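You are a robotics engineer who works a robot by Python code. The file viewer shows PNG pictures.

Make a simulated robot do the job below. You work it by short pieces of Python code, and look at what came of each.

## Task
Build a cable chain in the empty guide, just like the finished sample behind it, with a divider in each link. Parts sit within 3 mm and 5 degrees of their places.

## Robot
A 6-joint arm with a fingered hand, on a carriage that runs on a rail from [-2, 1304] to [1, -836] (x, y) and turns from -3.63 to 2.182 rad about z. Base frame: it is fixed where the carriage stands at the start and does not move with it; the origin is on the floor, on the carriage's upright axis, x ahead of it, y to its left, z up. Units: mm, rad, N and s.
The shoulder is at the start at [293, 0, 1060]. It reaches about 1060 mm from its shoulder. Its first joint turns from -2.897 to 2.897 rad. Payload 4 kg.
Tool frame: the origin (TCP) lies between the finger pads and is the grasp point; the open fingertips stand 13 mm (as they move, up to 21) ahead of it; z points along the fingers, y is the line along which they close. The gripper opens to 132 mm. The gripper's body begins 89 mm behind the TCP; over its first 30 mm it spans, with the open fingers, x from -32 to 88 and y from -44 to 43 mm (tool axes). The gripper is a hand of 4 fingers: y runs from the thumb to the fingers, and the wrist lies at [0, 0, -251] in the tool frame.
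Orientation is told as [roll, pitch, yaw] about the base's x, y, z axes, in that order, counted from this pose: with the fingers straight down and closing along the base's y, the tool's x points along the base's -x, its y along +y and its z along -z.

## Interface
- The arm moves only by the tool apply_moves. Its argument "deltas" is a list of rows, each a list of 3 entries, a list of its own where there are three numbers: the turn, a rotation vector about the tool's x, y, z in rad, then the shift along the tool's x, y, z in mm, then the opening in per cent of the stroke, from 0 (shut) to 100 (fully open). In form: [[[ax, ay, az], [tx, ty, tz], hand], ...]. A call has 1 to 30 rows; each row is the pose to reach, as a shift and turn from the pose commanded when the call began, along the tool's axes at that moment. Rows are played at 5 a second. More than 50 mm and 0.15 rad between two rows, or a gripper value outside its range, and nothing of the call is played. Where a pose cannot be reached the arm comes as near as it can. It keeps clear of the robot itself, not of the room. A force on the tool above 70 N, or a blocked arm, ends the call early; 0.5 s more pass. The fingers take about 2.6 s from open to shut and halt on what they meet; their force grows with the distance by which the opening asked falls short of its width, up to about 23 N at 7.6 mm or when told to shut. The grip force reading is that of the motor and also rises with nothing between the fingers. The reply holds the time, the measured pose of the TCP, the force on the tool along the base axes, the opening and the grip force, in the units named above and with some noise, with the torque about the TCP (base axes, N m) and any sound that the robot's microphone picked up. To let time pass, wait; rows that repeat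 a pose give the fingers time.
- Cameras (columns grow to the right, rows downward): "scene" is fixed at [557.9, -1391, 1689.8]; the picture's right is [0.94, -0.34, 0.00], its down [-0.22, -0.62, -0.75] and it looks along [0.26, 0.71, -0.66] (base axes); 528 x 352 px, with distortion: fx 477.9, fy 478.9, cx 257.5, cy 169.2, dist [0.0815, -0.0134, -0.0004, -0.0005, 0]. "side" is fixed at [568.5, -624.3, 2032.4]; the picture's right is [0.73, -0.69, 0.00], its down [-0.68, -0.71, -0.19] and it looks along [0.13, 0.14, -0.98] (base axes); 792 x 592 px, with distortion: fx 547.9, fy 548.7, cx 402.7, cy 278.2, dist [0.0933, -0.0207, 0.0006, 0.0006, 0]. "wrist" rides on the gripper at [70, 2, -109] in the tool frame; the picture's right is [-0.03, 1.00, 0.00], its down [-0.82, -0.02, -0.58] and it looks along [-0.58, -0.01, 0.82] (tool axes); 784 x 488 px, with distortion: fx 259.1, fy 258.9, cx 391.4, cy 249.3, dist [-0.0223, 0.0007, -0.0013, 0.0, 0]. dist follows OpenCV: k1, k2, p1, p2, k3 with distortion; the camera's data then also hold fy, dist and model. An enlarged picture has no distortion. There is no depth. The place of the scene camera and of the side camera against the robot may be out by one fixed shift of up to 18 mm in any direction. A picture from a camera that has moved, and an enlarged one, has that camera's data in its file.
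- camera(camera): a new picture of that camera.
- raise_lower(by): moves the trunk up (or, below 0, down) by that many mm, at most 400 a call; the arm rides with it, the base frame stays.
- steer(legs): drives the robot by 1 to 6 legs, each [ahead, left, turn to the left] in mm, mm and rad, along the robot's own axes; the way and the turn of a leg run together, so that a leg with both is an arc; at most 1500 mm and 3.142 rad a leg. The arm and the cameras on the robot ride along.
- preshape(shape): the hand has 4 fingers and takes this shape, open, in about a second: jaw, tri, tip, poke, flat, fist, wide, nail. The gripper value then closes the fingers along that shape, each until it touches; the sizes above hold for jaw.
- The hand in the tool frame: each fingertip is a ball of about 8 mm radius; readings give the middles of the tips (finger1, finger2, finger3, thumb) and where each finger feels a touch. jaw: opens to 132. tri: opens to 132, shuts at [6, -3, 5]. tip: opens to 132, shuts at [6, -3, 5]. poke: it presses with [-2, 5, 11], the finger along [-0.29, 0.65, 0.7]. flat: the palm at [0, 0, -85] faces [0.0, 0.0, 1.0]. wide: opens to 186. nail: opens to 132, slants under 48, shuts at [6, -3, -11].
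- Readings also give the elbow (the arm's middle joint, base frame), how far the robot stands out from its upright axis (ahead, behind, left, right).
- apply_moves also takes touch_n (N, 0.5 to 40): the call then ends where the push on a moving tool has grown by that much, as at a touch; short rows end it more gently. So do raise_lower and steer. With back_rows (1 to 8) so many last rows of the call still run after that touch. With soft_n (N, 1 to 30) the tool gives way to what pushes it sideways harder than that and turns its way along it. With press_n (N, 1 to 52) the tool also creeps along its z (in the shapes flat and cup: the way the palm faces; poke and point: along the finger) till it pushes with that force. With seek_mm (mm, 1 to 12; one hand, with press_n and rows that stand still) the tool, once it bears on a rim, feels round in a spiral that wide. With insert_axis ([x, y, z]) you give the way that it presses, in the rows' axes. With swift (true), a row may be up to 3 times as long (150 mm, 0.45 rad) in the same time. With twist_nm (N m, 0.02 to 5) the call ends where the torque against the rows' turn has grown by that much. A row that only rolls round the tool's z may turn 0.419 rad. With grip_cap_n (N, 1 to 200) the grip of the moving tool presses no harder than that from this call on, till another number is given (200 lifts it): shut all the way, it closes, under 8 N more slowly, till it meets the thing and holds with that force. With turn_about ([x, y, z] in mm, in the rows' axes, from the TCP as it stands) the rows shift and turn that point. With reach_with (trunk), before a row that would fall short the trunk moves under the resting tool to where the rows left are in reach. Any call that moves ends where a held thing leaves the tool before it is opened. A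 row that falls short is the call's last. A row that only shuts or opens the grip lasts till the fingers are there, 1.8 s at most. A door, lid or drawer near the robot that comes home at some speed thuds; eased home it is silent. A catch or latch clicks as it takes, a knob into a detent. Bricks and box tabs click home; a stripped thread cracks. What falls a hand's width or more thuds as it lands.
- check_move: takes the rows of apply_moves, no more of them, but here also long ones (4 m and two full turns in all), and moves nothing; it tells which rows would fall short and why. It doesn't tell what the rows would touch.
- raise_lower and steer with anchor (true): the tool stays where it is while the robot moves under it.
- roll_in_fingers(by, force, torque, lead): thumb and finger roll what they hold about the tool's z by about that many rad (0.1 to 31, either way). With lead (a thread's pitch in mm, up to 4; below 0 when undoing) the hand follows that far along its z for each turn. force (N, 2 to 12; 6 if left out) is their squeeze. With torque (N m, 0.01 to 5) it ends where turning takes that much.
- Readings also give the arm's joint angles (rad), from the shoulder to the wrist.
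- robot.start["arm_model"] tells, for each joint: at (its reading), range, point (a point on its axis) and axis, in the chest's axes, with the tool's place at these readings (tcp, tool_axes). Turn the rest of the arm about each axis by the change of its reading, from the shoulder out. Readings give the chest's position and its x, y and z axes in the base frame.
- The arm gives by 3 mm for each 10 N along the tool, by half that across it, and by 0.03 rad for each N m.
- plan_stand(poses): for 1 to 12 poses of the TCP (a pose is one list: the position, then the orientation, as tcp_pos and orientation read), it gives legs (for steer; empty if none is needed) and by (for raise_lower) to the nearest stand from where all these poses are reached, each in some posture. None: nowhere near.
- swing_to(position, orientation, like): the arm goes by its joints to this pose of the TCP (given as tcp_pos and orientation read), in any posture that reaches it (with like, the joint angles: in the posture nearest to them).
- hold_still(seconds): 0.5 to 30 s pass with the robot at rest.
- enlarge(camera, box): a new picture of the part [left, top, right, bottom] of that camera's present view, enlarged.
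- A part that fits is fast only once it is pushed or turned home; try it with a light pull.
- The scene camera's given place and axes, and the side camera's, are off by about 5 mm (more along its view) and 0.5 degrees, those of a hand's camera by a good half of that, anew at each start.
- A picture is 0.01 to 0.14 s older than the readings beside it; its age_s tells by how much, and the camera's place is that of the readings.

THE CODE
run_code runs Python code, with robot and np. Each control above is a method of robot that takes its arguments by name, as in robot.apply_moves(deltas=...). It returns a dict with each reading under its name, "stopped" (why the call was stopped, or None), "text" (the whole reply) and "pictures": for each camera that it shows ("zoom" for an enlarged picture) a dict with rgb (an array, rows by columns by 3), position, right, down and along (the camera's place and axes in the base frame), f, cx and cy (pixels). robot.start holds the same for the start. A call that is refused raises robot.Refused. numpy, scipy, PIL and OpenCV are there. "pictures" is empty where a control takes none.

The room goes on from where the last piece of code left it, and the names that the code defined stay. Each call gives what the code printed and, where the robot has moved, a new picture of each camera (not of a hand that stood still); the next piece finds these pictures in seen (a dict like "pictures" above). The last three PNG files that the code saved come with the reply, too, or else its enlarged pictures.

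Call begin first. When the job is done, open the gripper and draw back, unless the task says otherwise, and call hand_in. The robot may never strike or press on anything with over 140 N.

Request:
begin()

```text
The code runs in /workdir/runs/start0.
clock: 0.0
tcp_pos: [203.3, -363.4, 1198.2]
orientation: [0.001, 0.0, 0.001]
contact_force: [-0.1, 0.4, 0.8]
moment: [0.01, -0.01, 0.01]
grip_width: 131.9
finger_force: 0.0
shape: jaw
fingertips: [[18.4, 74.8, 5.6], [-18.6, 73.3, 4.8], [-18.5, -74.6, 5.1], [17.5, -74.1, 5.1]]
joint angles: [1.812, -0.099, 0.0, 1.874, 0.0, 1.367, 2.901]
elbow: [293.8, -1.7, 1485.6]
trunk travel left (down, up): [-375.0, 253.0]
robot x, y, heading: [-2.8, 0.4, -0.003]
stands out: [393.0, 300.0, 1534.0, 1066.0]
chest position: [292.7, -0.5, 1059.6]
chest axes: [[1.0, 0.0, 0.0], [0.0, 1.0, 0.0], [0.0, 0.0, 1.0]]
at 0 s; pictures: scene, wrist, side
```

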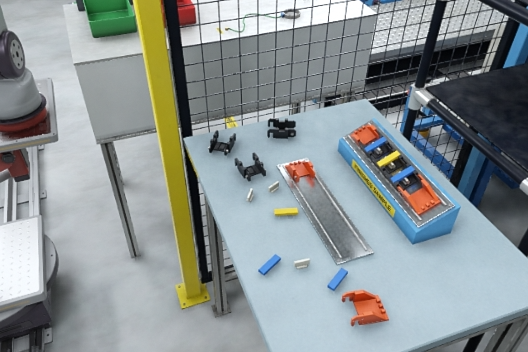

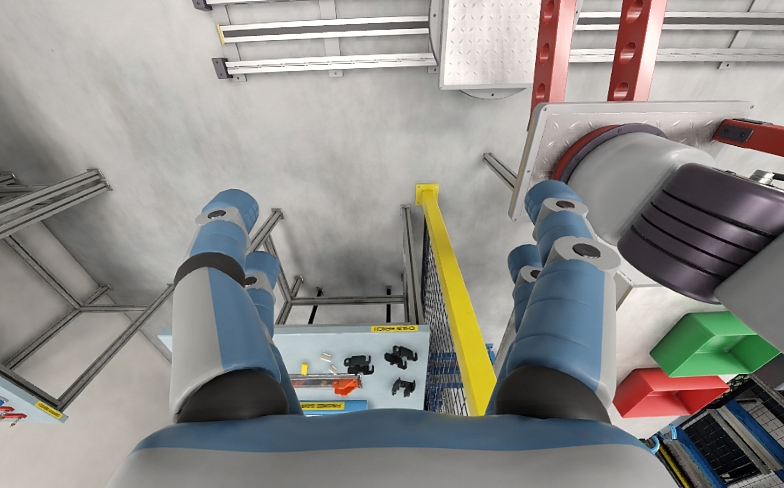

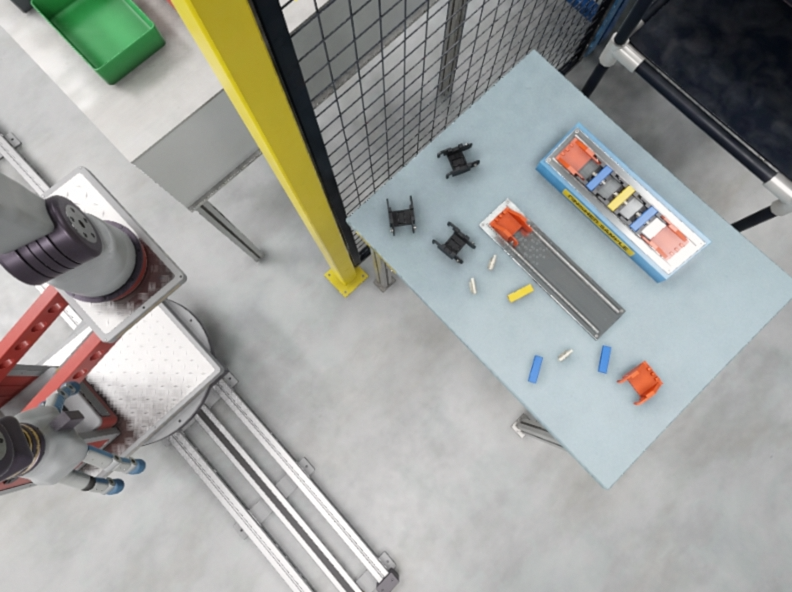

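```python
from PIL import Image
print(robot.start.keys())
print(robot.start['arm_model'])
for k,v in robot.start['pictures'].items():
    print(k, {a:b for a,b in v.items() if a!='rgb'})
def save(p,name):
    Image.fromarray(p['rgb'] if isinstance(p,dict) else p).save(name)
r=robot.enlarge(camera='side',box=[530,115,720,285]); print(r['text']); z1=r['pictures']['zoom']; save(z1,'a.png'); print(z1['rgb'].shape)
r=robot.enlarge(camera='side',box=[375,130,555,310]); z2=r['pictures']['zoom']; save(z2,'b.png')
r=robot.enlarge(camera='scene',box=[330,110,470,250]); z3=r['pictures']['zoom']; save(z3,'c.png')
```

```text
dict_keys(['stopped', 'text', 'clock', 'tcp_pos', 'orientation', 'contact_force', 'moment', 'grip_width', 'finger_force', 'shape', 'fingertips', 'joint angles', 'elbow', 'trunk travel left (down, up)', 'robot x, y, heading', 'stands out', 'chest position', 'chest axes', 'pictures', 'arm_model'])
{'at': [1.81113, -0.09879, 0.0, 1.87379, 0.0, 1.36677, 2.90109], 'range': [[-2.86234, 2.86234], [-1.46608, 2.05949], [0.0, 0.0], [0.03491, 2.56563], [-2.86234, 2.86234], [-2.00713, 2.00713], [-3.00197, 3.00197]], 'point': [[0.0, 0.0, -162.5], [0.0, 0.0, 0.0], [3.0, 12.2, 126.6], [0.5, 1.9, 425.9], [-29.5, -120.4, 440.7], [-89.1, -363.6, 388.9], [-89.1, -363.6, 318.9]], 'axis': [[0.0, 0.0, -1.0], [0.9713, -0.238, 0.0], [0.0, 0.0, 0.0], [0.9713, -0.238, 0.0], [-0.2331, -0.9511, -0.2027], [0.9713, -0.238, 0.0], [0.0001, 0.0001, -1.0]], 'slides': [False, False, False, False, False, False, False], 'tcp': [-89.1, -363.6, 137.5], 'tool_axes': [[-1.0, -0.0001, -0.0001], [-0.0001, 1.0, 0.0001], [0.0001, 0.0001, -1.0]]}
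scene {'position': array([  557.9, -1391. ,  1689.8]), 'right': array([ 0.9401, -0.3409,  0.    ]), 'down': array([-0.2242, -0.6183, -0.7533]), 'along': array([ 0.2568,  0.7082, -0.6577]), 'f': 477.9, 'cx': 257.5, 'cy': 169.2, 'fy': 478.9, 'dist': array([ 0.0815, -0.0134, -0.0004, -0.0005,  0.    ]), 'model': 'radial', 'age_s': 0.092}
wrist {'position': array([ 134.9, -362. , 1305.6]), 'right': array([0.0244, 0.9997, 0.0011]), 'down': array([ 0.8156, -0.0205,  0.5782]), 'along': array([ 0.5781, -0.0132, -0.8159]), 'f': 259.1, 'cx': 391.4, 'cy': 249.3, 'fy': 258.9, 'dist': array([-0.0223,  0.0007, -0.0013,  0.    ,  0.    ]), 'model': 'radial', 'age_s': 0.049}
side {'position': array([ 568.5, -624.3, 2032.4]), 'right': array([ 0.7262, -0.6875,  0.    ]), 'down': array([-0.6752, -0.7131, -0.1885]), 'along': array([ 0.1296,  0.1369, -0.9821]), 'f': 547.9, 'cx': 402.7, 'cy': 278.2, 'fy': 548.7, 'dist': array([ 0.0933, -0.0207,  0.0006,  0.0006,  0.    ]), 'model': 'radial', 'age_s': 0.096}
3.50 times; it has an f, cx and cy of its own
(588, 792, 3)
at 0 s; pictures: a.png, b.png, c.png
```

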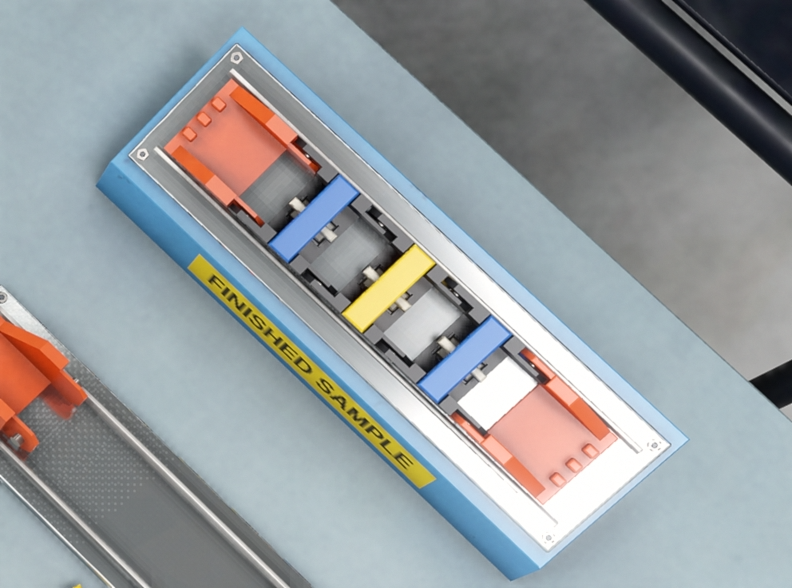

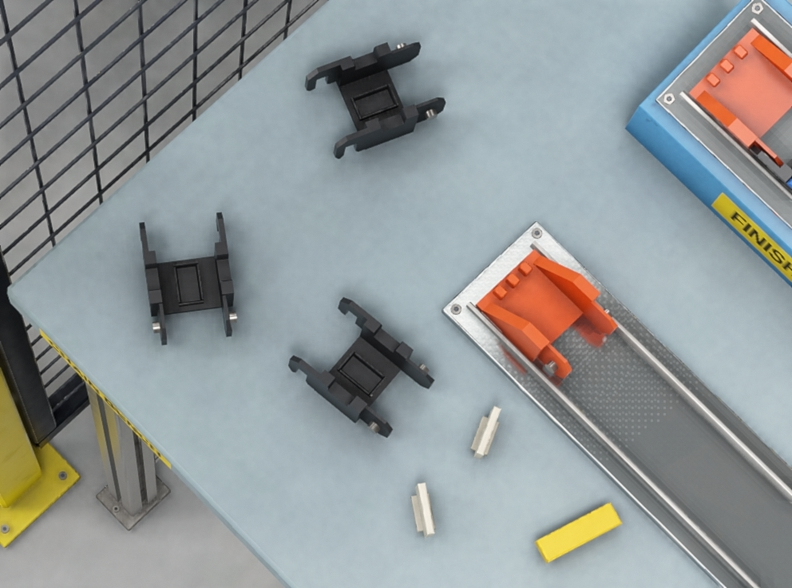

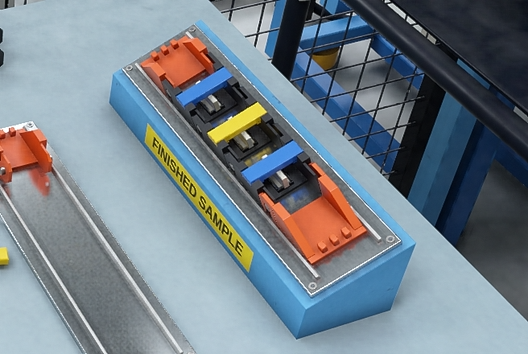

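```python
r=robot.enlarge(camera='side',box=[515,325,675,420]); z1=r['pictures']['zoom']; save(z1,'a.png'); print(z1['rgb'].shape)
r=robot.enlarge(camera='scene',box=[200,110,330,200]); z2=r['pictures']['zoom']; save(z2,'b.png')
r=robot.enlarge(camera='scene',box=[250,240,400,340]); z3=r['pictures']['zoom']; save(z3,'c.png')
```

```text
(588, 792, 3)
at 0 s; pictures: a.png, b.png, c.png
```

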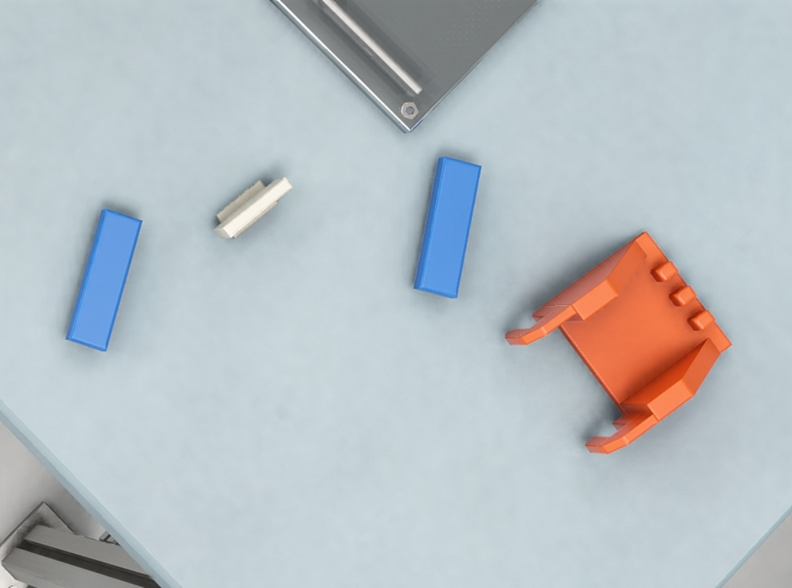

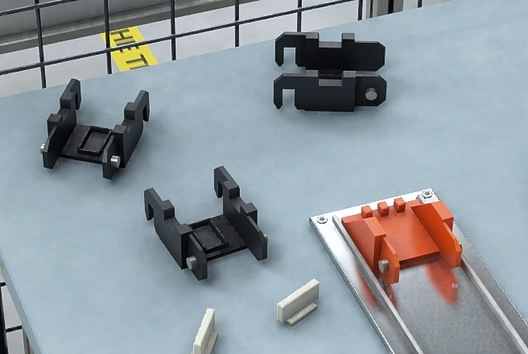

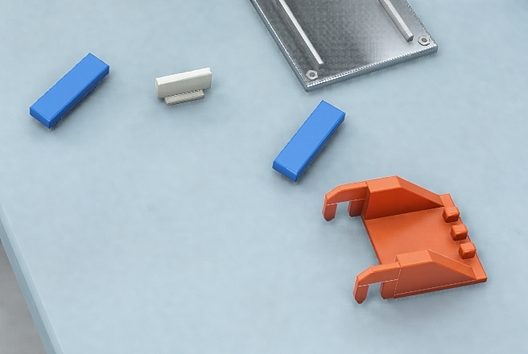

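```python
import cv2
from scipy.spatial.transform import Rotation as Rot
np.set_printoptions(precision=2,suppress=True,linewidth=150)
def K(p):
    return np.array([[p['f'],0,p['cx']],[0,p.get('fy',p['f']),p['cy']],[0,0,1.]])
def D(p):
    d=p.get('dist',None)
    return np.zeros(5) if d is None else np.array(d,float)
def Rc(p):
    return np.array([p['right'],p['down'],p['along']],float)
def ray(p,u,v):
    n=cv2.undistortPoints(np.array([[[u,v]]],float),K(p),D(p))[0,0]
    d=Rc(p).T@np.array([n[0],n[1],1.]); return np.array(p['position'],float),d/np.linalg.norm(d)
def onz(p,u,v,z):
    o,d=ray(p,u,v); return o+d*(z-o[2])/d[2]
def proj(p,X):
    X=np.atleast_2d(np.array(X,float)); c=(X-np.array(p['position']))@Rc(p).T
    return cv2.projectPoints(c,np.zeros(3),np.zeros(3),K(p),D(p))[0][:,0]
def tri(obs):
    A=np.zeros((3,3));b=np.zeros(3);rs=[]
    for p,u,v in obs:
        o,d=ray(p,u,v);M=np.eye(3)-np.outer(d,d);A+=M;b+=M@o;rs.append((o,M))
    X=np.linalg.solve(A,b);return X,np.array([np.linalg.norm(M@(X-o)) for o,M in rs])
S0=robot.start['pictures']
print({a:b for a,b in z1.items() if a!='rgb'})
print(tri([(S0['side'],347,219),(S0['scene'],183,139)]))
print(tri([(S0['side'],535,51),(S0['scene'],366,99)]))
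print(tri([(z1,409,110),(z3,312,75)]))
print(tri([(z1,731,344),(z3,487,279)]))
print(tri([(z1,67,339),(z3,30,110)]))
```

```text
{'position': array([ 568.5, -624.3, 2032.4]), 'right': array([ 0.73, -0.69,  0.  ]), 'down': array([-0.68, -0.71, -0.19]), 'along': array([ 0.13,  0.14, -0.98]), 'f': 2796.4, 'cx': -567.4, 'cy': -180.5, 'age_s': 0.096}
(array([ 730.46, -271.69,  835.86]), array([1.93, 1.93]))
(array([1328.52, -278.14,  843.46]), array([3.4, 3.4]))
(array([ 941.87, -833.97,  853.49]), array([4.81, 4.81]))
(array([ 968.36, -992.5 ,  852.06]), array([5.1, 5.1]))
(array([ 769.15, -800.42,  854.85]), array([5.06, 5.06]))
at 0 s; pictures: none, as the robot has not moved
```

```python
def topview(p,x0,x1,y0,y1,z,s=1.0,grid=50):
    # image: columns = -y (left is +y), rows = -x (top is +x)
    ys=np.arange(y1,y0,-1/s); xs=np.arange(x1,x0,-1/s)
    Y,X=np.meshgrid(ys,xs)
    P=np.stack([X.ravel(),Y.ravel(),np.full(X.size,z)],1)
    c=(P-np.array(p['position']))@Rc(p).T
    x=c[:,0]/c[:,2];y=c[:,1]/c[:,2];k=D(p);r2=x*x+y*y
    rad=1+k[0]*r2+k[1]*r2*r2+k[4]*r2**3
    xd=x*rad+2*k[2]*x*y+k[3]*(r2+2*x*x);yd=y*rad+k[2]*(r2+2*y*y)+2*k[3]*x*y
    u=(xd*p['f']+p['cx']).reshape(X.shape).astype(np.float32);v=(yd*p.get('fy',p['f'])+p['cy']).reshape(X.shape).astype(np.float32)
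    im=cv2.remap(np.ascontiguousarray(p['rgb']),u,v,cv2.INTER_CUBIC)
    if grid:
        ov=im.copy()
        for gx in np.arange(np.ceil(x0/grid)*grid,x1,grid):
            r=int(round((x1-gx)*s));cv2.line(ov,(0,r),(im.shape[1],r),(255,0,0),1);cv2.putText(im,str(int(gx)),(0,r-2),0,0.35,(0,0,160),1);cv2.putText(ov,str(int(gx)),(0,r-2),0,0.35,(0,0,160),1)
        for gy in np.arange(np.ceil(y0/grid)*grid,y1,grid):
            cc=int(round((y1-gy)*s));cv2.line(ov,(cc,0),(cc,im.shape[0]),(255,0,0),1);cv2.putText(im,str(int(gy)),(cc+2,10),0,0.35,(0,0,160),1);cv2.putText(ov,str(int(gy)),(cc+2,10),0,0.35,(0,0,160),1)
        im=cv2.addWeighted(im,0.75,ov,0.25,0)
    return im
save(topview(S0['side'],650,1400,-1200,-150,845,1.1),'a.png')
print(robot.plan_stand(poses=[[800,-380,860,0,0,0],[1000,-370,860,0,0,0],[950,-1000,860,0,0,0],[780,-780,860,0,0,0],[1050,-650,1050,0,0,0]]))
```

```text
{'stopped': None, 'text': 'legs: None\nby: None', 'legs': None, 'by': None, 'pictures': {}}
at 0 s; pictures: scene, wrist, side, a.png
```

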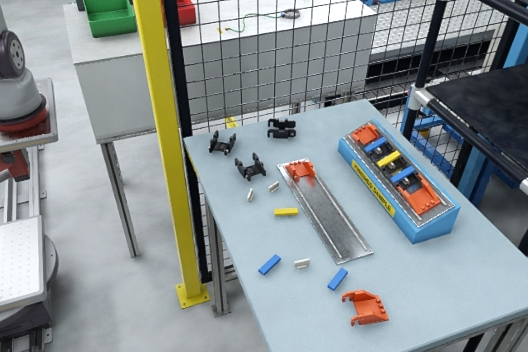

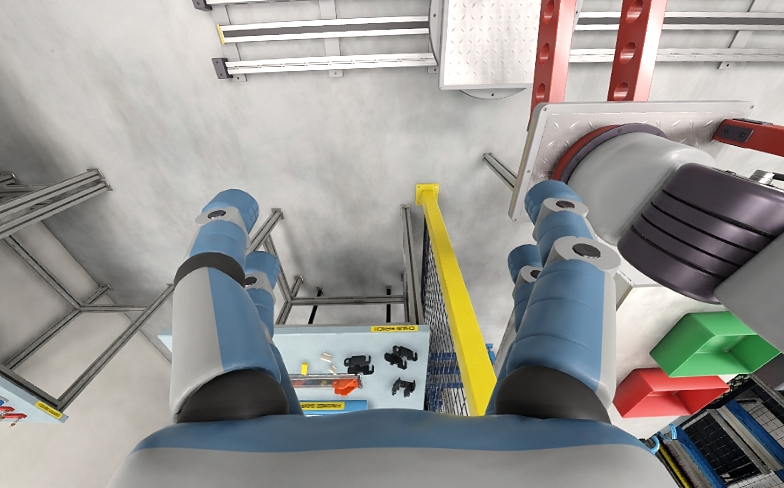

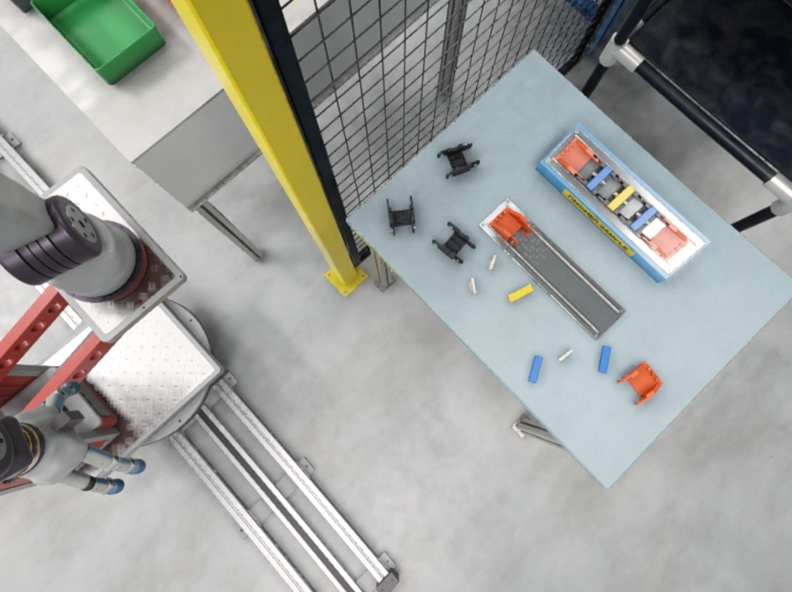

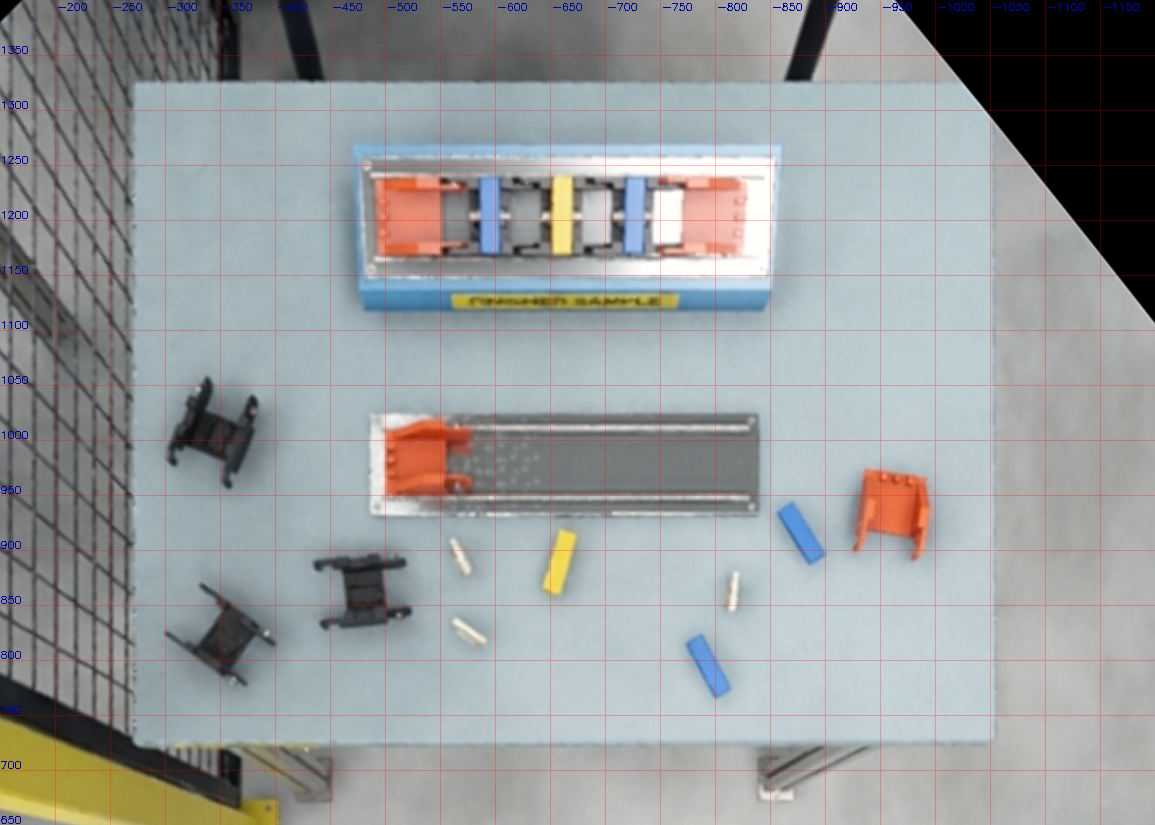

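```python
for P in [[[980,-650,870,0,0,0]],[[980,-600,870,0,0,1.57]],[[980,-600,870,0,0,-1.57]],[[1010,-345,870,0,0,0]],[[940,-960,870,0,0,0]],[[980,-600,870,0,0,1.57],[1010,-345,870,0,0,0],[940,-960,870,0,0,0]],[[1100,-650,1000,0,0,0]]]:
    print(P, robot.plan_stand(poses=P)['text'].replace('\n',' '))
print(onz(S0['side'],345,280,0))
```

```text
[[980, -650, 870, 0, 0, 0]] legs: [[0.6, -523.8, 0.0]] by: 0.0
[[980, -600, 870, 0, 0, 1.57]] legs: [[0.5, -450.5, 0.0]] by: 0.0
[[980, -600, 870, 0, 0, -1.57]] legs: [[0.6, -523.8, 0.0]] by: 0.0
[[1010, -345, 870, 0, 0, 0]] legs: [[0.3, -223.8, 0.0]] by: -100.0
[[940, -960, 870, 0, 0, 0]] legs: [[1.0, -839.0, 0.0]] by: 0.0
[[980, -600, 870, 0, 0, 1.57], [1010, -345, 870, 0, 0, 0], [940, -960, 870, 0, 0, 0]] legs: None by: None
[[1100, -650, 1000, 0, 0, 0]] legs: None by: None
[ 673.93 -196.38    0.  ]
at 0 s; pictures: scene, wrist, side
```

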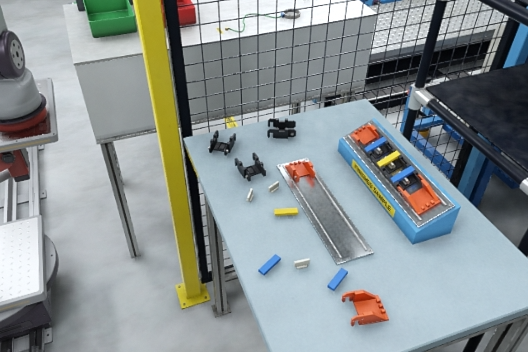

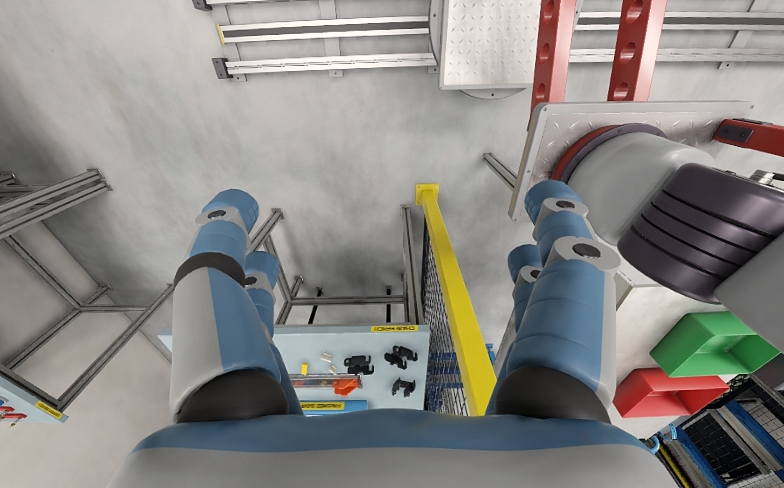

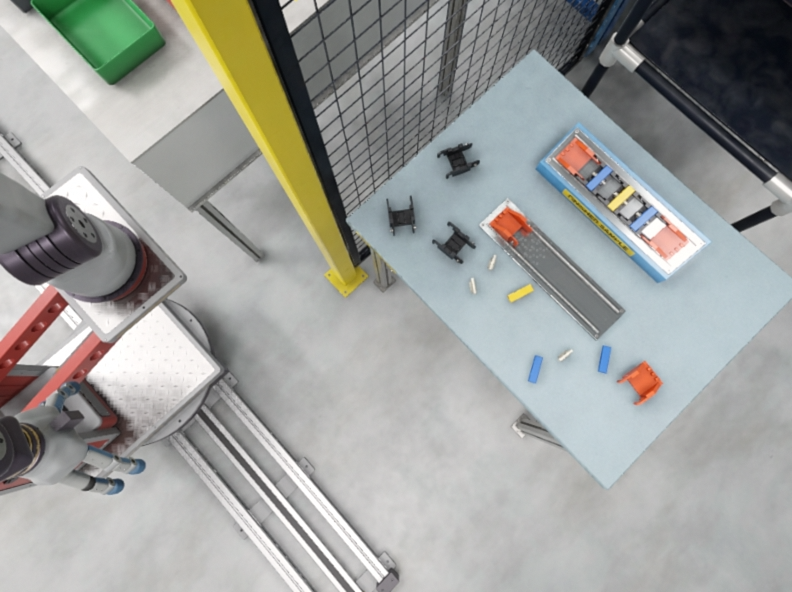

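```python
r=robot.steer(legs=[[0,-600,0]]); print(r['text'])
```

```text
clock: 3.6
tcp_pos: [207.7, -971.4, 1198.1]
orientation: [-0.001, 0.0, 0.007]
contact_force: [0.0, 0.0, 0.0]
moment: [0.0, -0.01, 0.02]
grip_width: 131.9
finger_force: 0.1
shape: jaw
fingertips: [[18.4, 74.8, 5.6], [-18.6, 73.3, 4.8], [-18.5, -74.6, 5.1], [17.5, -74.1, 5.1]]
joint angles: [1.812, -0.099, 0.0, 1.874, 0.0, 1.367, 2.901]
elbow: [293.9, -604.6, 1484.0]
trunk travel left (down, up): [-375.0, 253.0]
robot x, y, heading: [1.9, -610.0, 0.007]
stands out: [393.0, 300.0, 2144.0, 457.0]
chest position: [294.8, -607.1, 1060.1]
chest axes: [[1.0, 0.0073, 0.0001], [-0.0073, 1.0, 0.0], [-0.0001, 0.0, 1.0]]
at 4 s; pictures: scene, wrist, side
```

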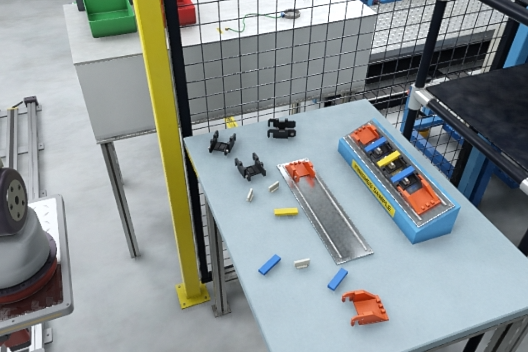

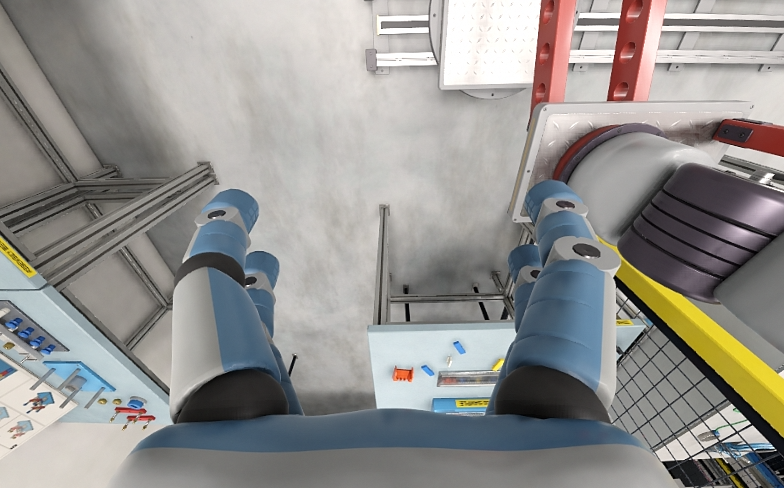

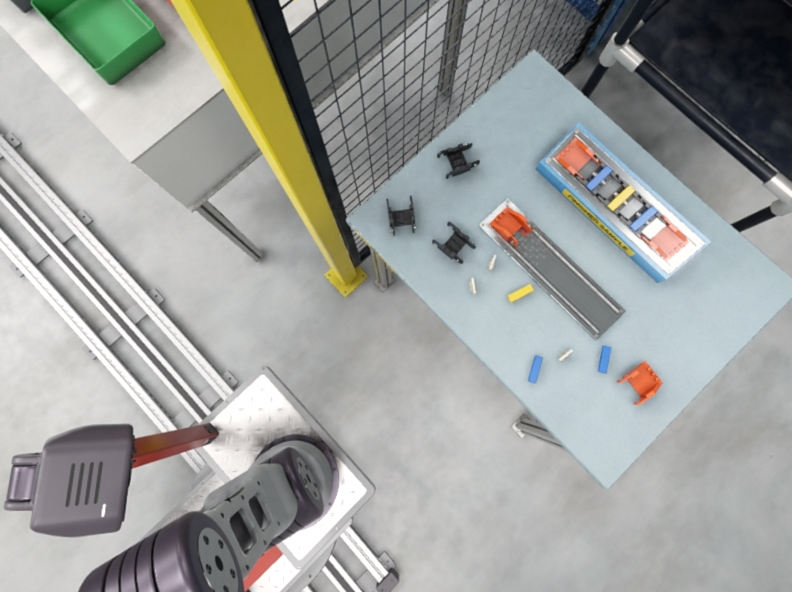

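```python
R0=np.diag([-1.,1,-1])
def Rof(o): return Rot.from_euler('xyz',o).as_matrix()@R0
def oof(R): return Rot.from_matrix(R@R0.T).as_euler('xyz')
last=r
def brief(r):
    print('t',r['clock'],'p',np.array(r['tcp_pos']),'o',np.round(np.degrees(r['orientation']),1),'F',r['contact_force'],'M',r['moment'],'w',r['grip_width'],'ff',r['finger_force'],'stop',r['stopped'])
r=robot.swing_to(position=[760,-700,1150],orientation=[0,0,0],like=[0.15,0.3,0,1.5,0,1.3,-1.7]); print(r['text']); last=r
```

```text
clock: 9.8
tcp_pos: [760.6, -700.4, 1150.6]
orientation: [0.0, 0.007, 0.002]
contact_force: [-0.7, 0.0, 0.4]
moment: [-0.02, -0.01, -0.01]
grip_width: 131.9
finger_force: 0.1
shape: jaw
fingertips: [[18.4, 74.8, 5.6], [-18.6, 73.3, 4.8], [-18.5, -74.6, 5.1], [17.5, -74.1, 5.1]]
joint angles: [0.201, 0.154, 0.0, 1.712, -0.003, 1.279, -1.766]
elbow: [396.7, -629.7, 1473.6]
trunk travel left (down, up): [-375.0, 253.0]
robot x, y, heading: [2.0, -610.4, 0.007]
stands out: [807.0, 300.0, 2145.0, 457.0]
chest position: [295.0, -607.6, 1060.0]
chest axes: [[1.0, 0.0073, 0.0], [-0.0073, 1.0, 0.0], [0.0, 0.0, 1.0]]
at 10 s; pictures: scene, wrist, side
```

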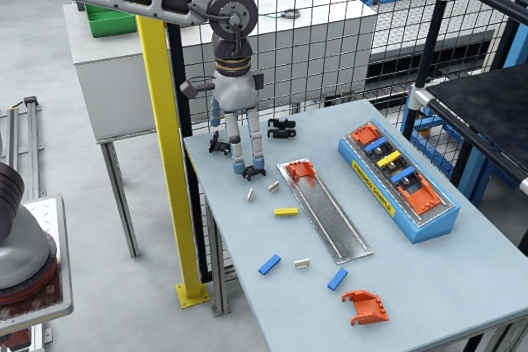

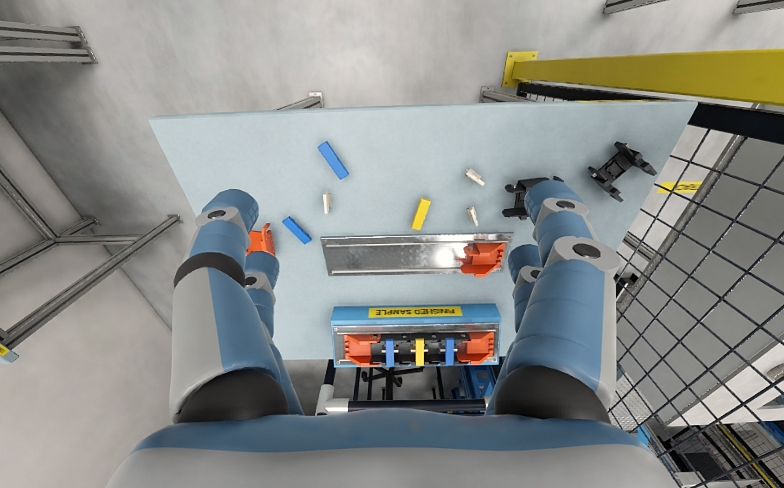

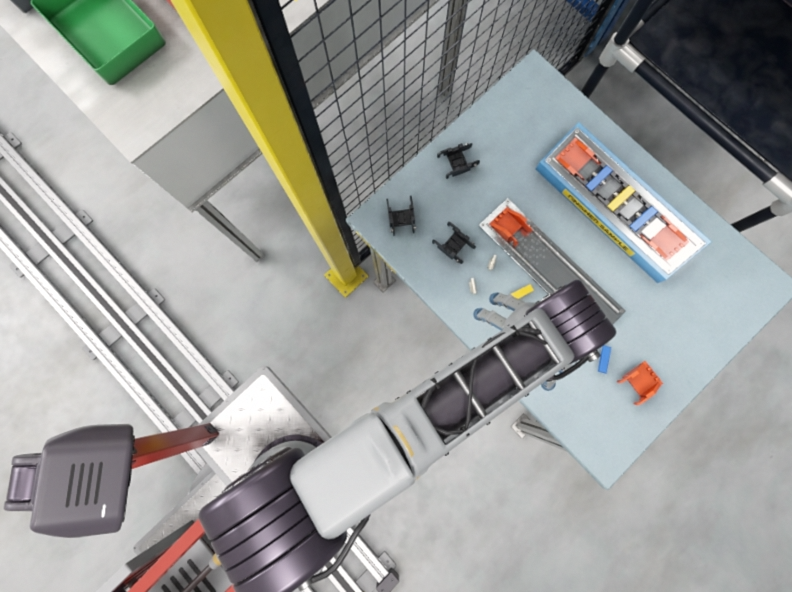

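```python
cmd={'p':np.array([760.,-700,1150]),'R':Rof([0,0,0]),'h':100.}
def meas(r=None):
    r=r or last
    return np.array(r['tcp_pos'],float),Rof(r['orientation'])
def resync(r=None):
    cmd['p'],cmd['R']=meas(r)
def rows_to(p,R,h,step,astep,extra=0):
    dp=cmd['R'].T@(np.array(p,float)-cmd['p']); rv=Rot.from_matrix(cmd['R'].T@R).as_rotvec()
    n=int(max(1,np.ceil(np.linalg.norm(dp)/step-1e-9),np.ceil(np.linalg.norm(rv)/astep-1e-9)))
    rows=[[(rv*(i+1)/n).tolist(),(dp*(i+1)/n).tolist(),float(h)] for i in range(n)]
    return rows+[rows[-1]]*extra
def move(p=None,o=None,h=None,step=30,astep=0.12,extra=0,quiet=False,R=None,**kw):
    global last
    p=cmd['p'].copy() if p is None else np.array(p,float)
    if R is None: R=cmd['R'] if o is None else Rof(np.radians(o))
    h=cmd['h'] if h is None else h
    while True:
        rows=rows_to(p,R,h,step,astep,extra)
        part=rows[:30]
        r=robot.apply_moves(deltas=part,**kw); last=r
        cmd['p']=cmd['p']+cmd['R']@np.array(part[-1][1]); cmd['R']=cmd['R']@Rot.from_rotvec(part[-1][0]).as_matrix(); cmd['h']=h
        if r['stopped'] or 'press_n' in kw or 'soft_n' in kw:
            resync(r)
            if r['stopped']: print('STOP:',r['stopped'])
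            break
        if len(rows)<=30: break
    if not quiet: brief(r)
    return r
def rel(d,**kw): return move(cmd['p']+np.array(d,float),**kw)
def check(p,o):
    R=Rof(np.radians(o)); rows=rows_to(p,R,cmd['h'],100,0.4)
    return robot.check_move(deltas=rows)['text']
def zoom(cam,box,name=None):
    z=robot.enlarge(camera=cam,box=[int(round(b)) for b in box])['pictures']['zoom']
    if name: save(z,name)
    return z
def zoomat(cam,X,halfw,name=None):
    p=robot.camera(camera=cam)['pictures'][cam]
    u,v=proj(p,X)[0]; H,W=p['rgb'].shape[:2]; hh=halfw*H/W
    u=min(max(u,halfw),W-halfw); v=min(max(v,hh),H-hh)
    return zoom(cam,[u-halfw,v-hh,u+halfw,v+hh],name)
print(check([1090,-660,1010],[0,-15,0]))
r=move([1090,-660,1010],[0,-15,0]); print(r['text'])
zs1=zoom('wrist',[270,150,520,400],'a.png')
```

```text
every row is in reach
fingertips at the last pose, as now bent (base frame): [[1074.0, -586.0, 1001.0], [1109.0, -586.0, 1010.0], [1109.0, -734.0, 1010.0], [1074.0, -734.0, 1001.0]]
t 12.9 p [1088.5 -661.1 1011.1] o [  0.1 -14.9   0.1] F [0.9, 0.6, 0.5] M [0.0, 0.02, -0.03] w 131.9 ff 0.0 stop None
clock: 12.9
tcp_pos: [1088.5, -661.1, 1011.1]
orientation: [0.002, -0.26, 0.002]
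contact_force: [0.9, 0.6, 0.5]
moment: [0.0, 0.02, -0.03]
grip_width: 131.9
finger_force: 0.0
shape: jaw
fingertips: [[18.4, 74.8, 5.6], [-18.6, 73.3, 4.8], [-18.5, -74.6, 5.1], [17.5, -74.1, 5.1]]
joint angles: [0.08, 0.892, 0.0, 0.892, 0.024, 1.098, -1.656]
elbow: [646.8, -634.4, 1295.3]
joints allow a turn about the tool's z of: [4.538, -1.222]
trunk travel left (down, up): [-375.0, 253.0]
robot x, y, heading: [2.0, -610.4, 0.007]
stands out: [1116.0, 300.0, 2145.0, 457.0]
chest position: [295.0, -607.6, 1060.1]
chest axes: [[1.0, 0.0073, 0.0], [-0.0073, 1.0, 0.0], [0.0, 0.0, 1.0]]
at 13 s; pictures: scene, wrist, side, a.png
```

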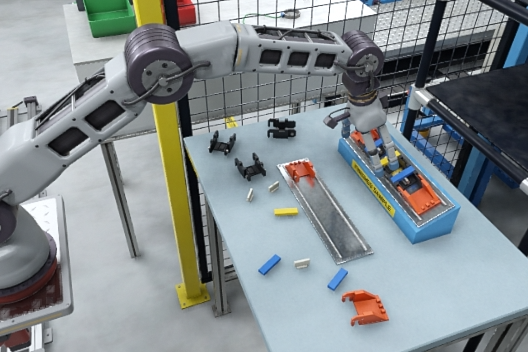

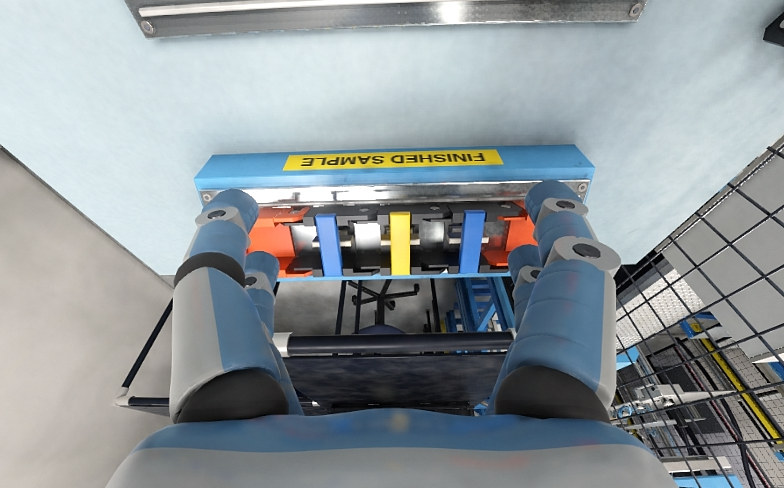

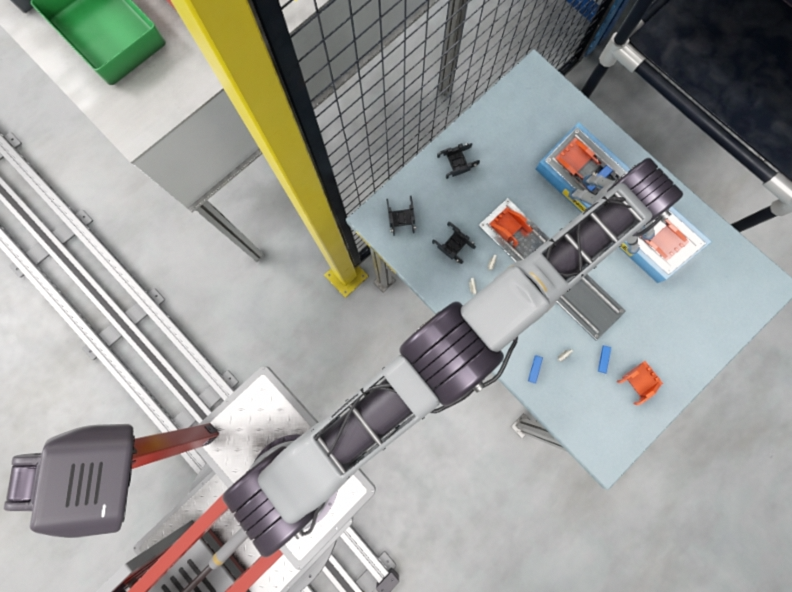

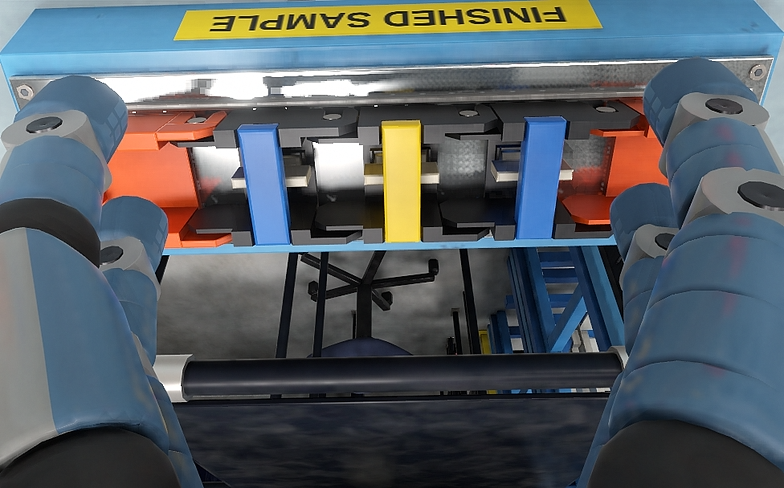

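```python
def save180(p,name): Image.fromarray((p['rgb'] if isinstance(p,dict) else p)[::-1,::-1]).save(name)
zs2=zoom('wrist',[395,195,535,282]); save180(zs2,'a.png')
zs3=zoom('wrist',[255,195,395,282]); save180(zs3,'b.png')
Wsample=robot.camera(camera='wrist')['pictures']['wrist']
```

```text
at 13 s; pictures: a.png, b.png
```

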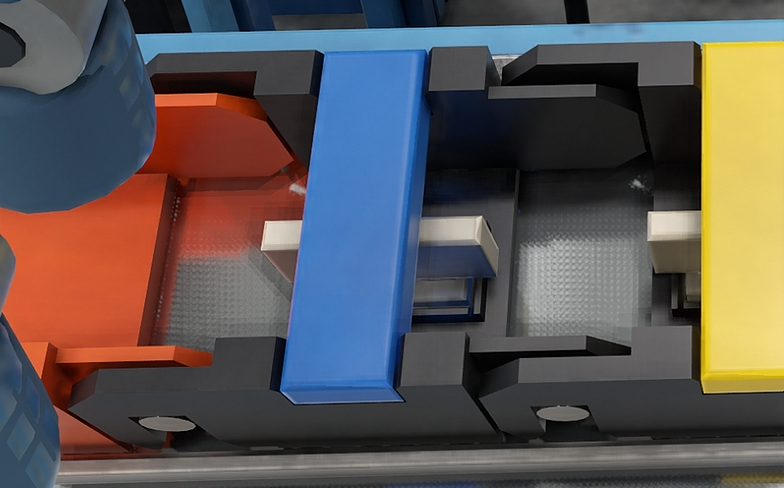

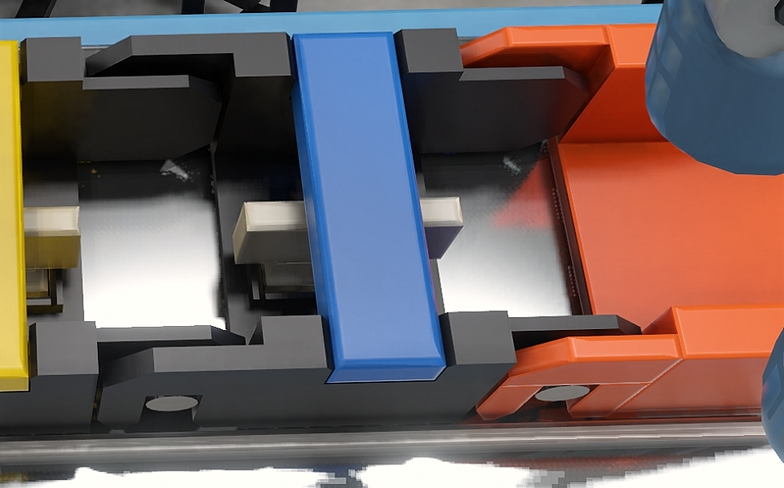

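```python
import time
views={}
def snap(name,boxes=()):
    r=robot.camera(camera='wrist'); p=r['pictures']['wrist']
    views[name]={'full':p,'z':[zoom('wrist',b) for b in boxes],'tcp':meas(),'cmd':(cmd['p'].copy(),cmd['R'].copy())}
    return views[name]
move([900,-560,1010],[0,0,0]); move([900,-560,930],extra=2)
t=time.time()
v=snap('y0',[[262,20,522,182],[262,130,522,292],[262,240,522,402]]); print(time.time()-t)
save(v['z'][0],'a.png');save(v['z'][1],'b.png')
print(v['full']['position'],Rc(v['full']).tolist(),last['tcp_pos'],last['orientation'])
print(v['z'][0]['position'],Rc(v['z'][0]).tolist())
```

```text
t 14.9 p [ 900.2 -561.2 1011. ] o [-0.3 -0.1  0. ] F [-0.6, 0.1, 0.8] M [-0.02, -0.02, 0.02] w 131.9 ff 0.1 stop None
t 15.9 p [ 900.  -559.2  927.9] o [-0.2  0.1  0. ] F [-0.4, 0.5, 0.9] M [0.02, 0.0, 0.02] w 131.9 ff 0.1 stop None
7.375390529632568
[ 830.5 -557.5 1036.7] [[0.0265, 0.9997, -0.002], [0.8174, -0.0205, 0.5757], [0.5755, -0.0169, -0.8176]] [900.0, -559.2, 927.9] [-0.003, 0.001, 0.0]
[ 830.5 -557.5 1036.7] [[0.0265, 0.9997, -0.002], [0.8174, -0.0205, 0.5757], [0.5755, -0.0169, -0.8176]]
at 16 s; pictures: scene, wrist, side, a.png, b.png
```

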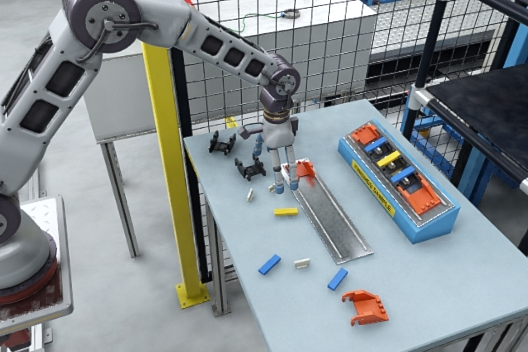

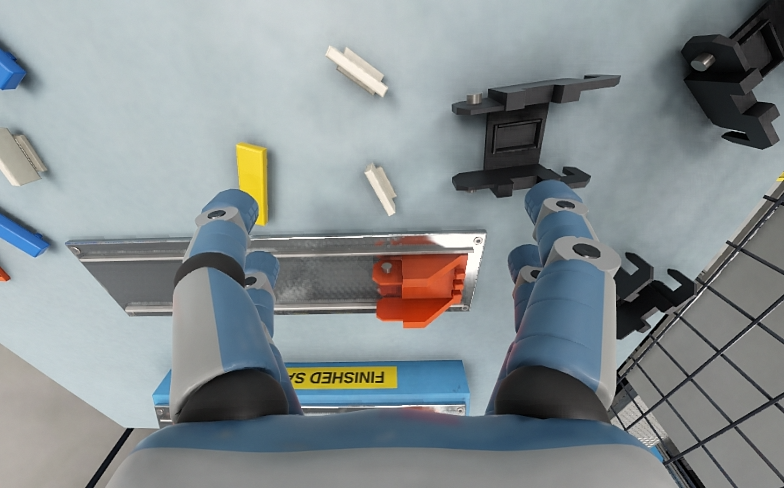

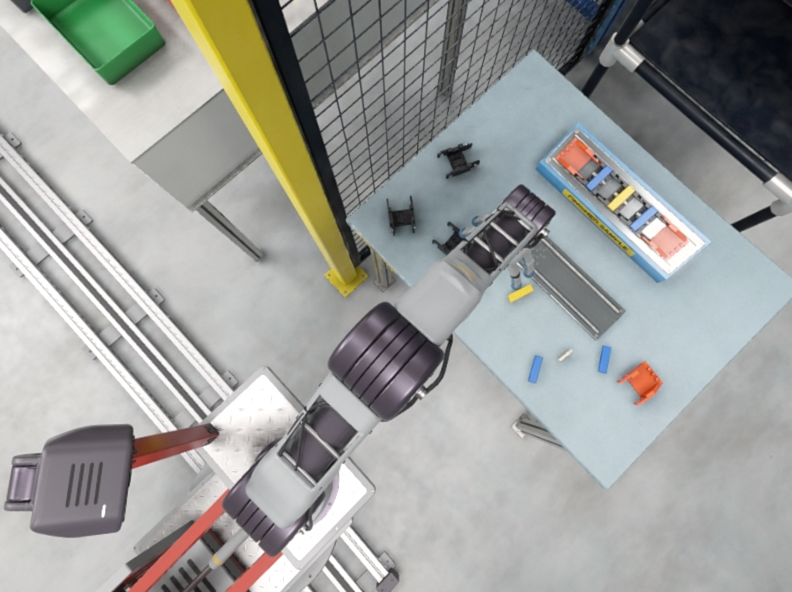

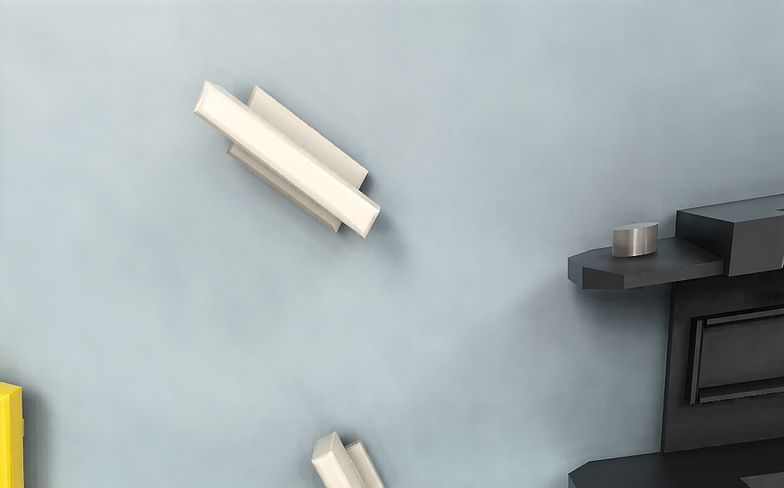

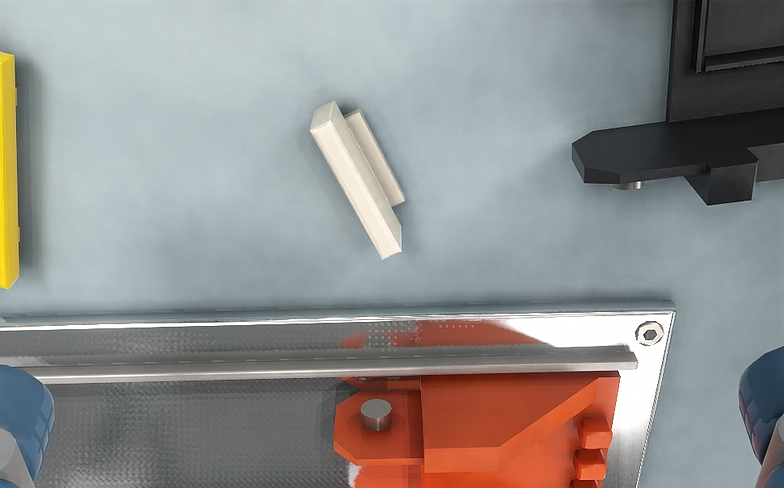

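```python
move([900,-520,930],[0,0,-90],extra=2)
v=snap('y-90',[[262,20,522,182],[262,130,522,292]])
save(v['full'],'a.png')
move([880,-560,930],[0,0,-179],extra=2)
v=snap('y-180',[[262,20,522,182],[262,130,522,292]])
save(v['z'][0],'b.png');save(v['z'][1],'c.png')
```

```text
t 19.2 p [ 899.9 -520.2  930.8] o [ -0.4  -0.1 -90. ] F [0.5, -0.3, 0.1] M [0.01, 0.0, -0.02] w 131.9 ff 0.0 stop None
t 22.3 p [ 880.6 -560.5  929.1] o [  -0.1    0.  -179.2] F [-0.2, -0.3, -0.5] M [0.0, -0.04, 0.0] w 131.9 ff 0.1 stop None
at 22 s; pictures: scene, wrist, side, a.png, b.png, c.png
```

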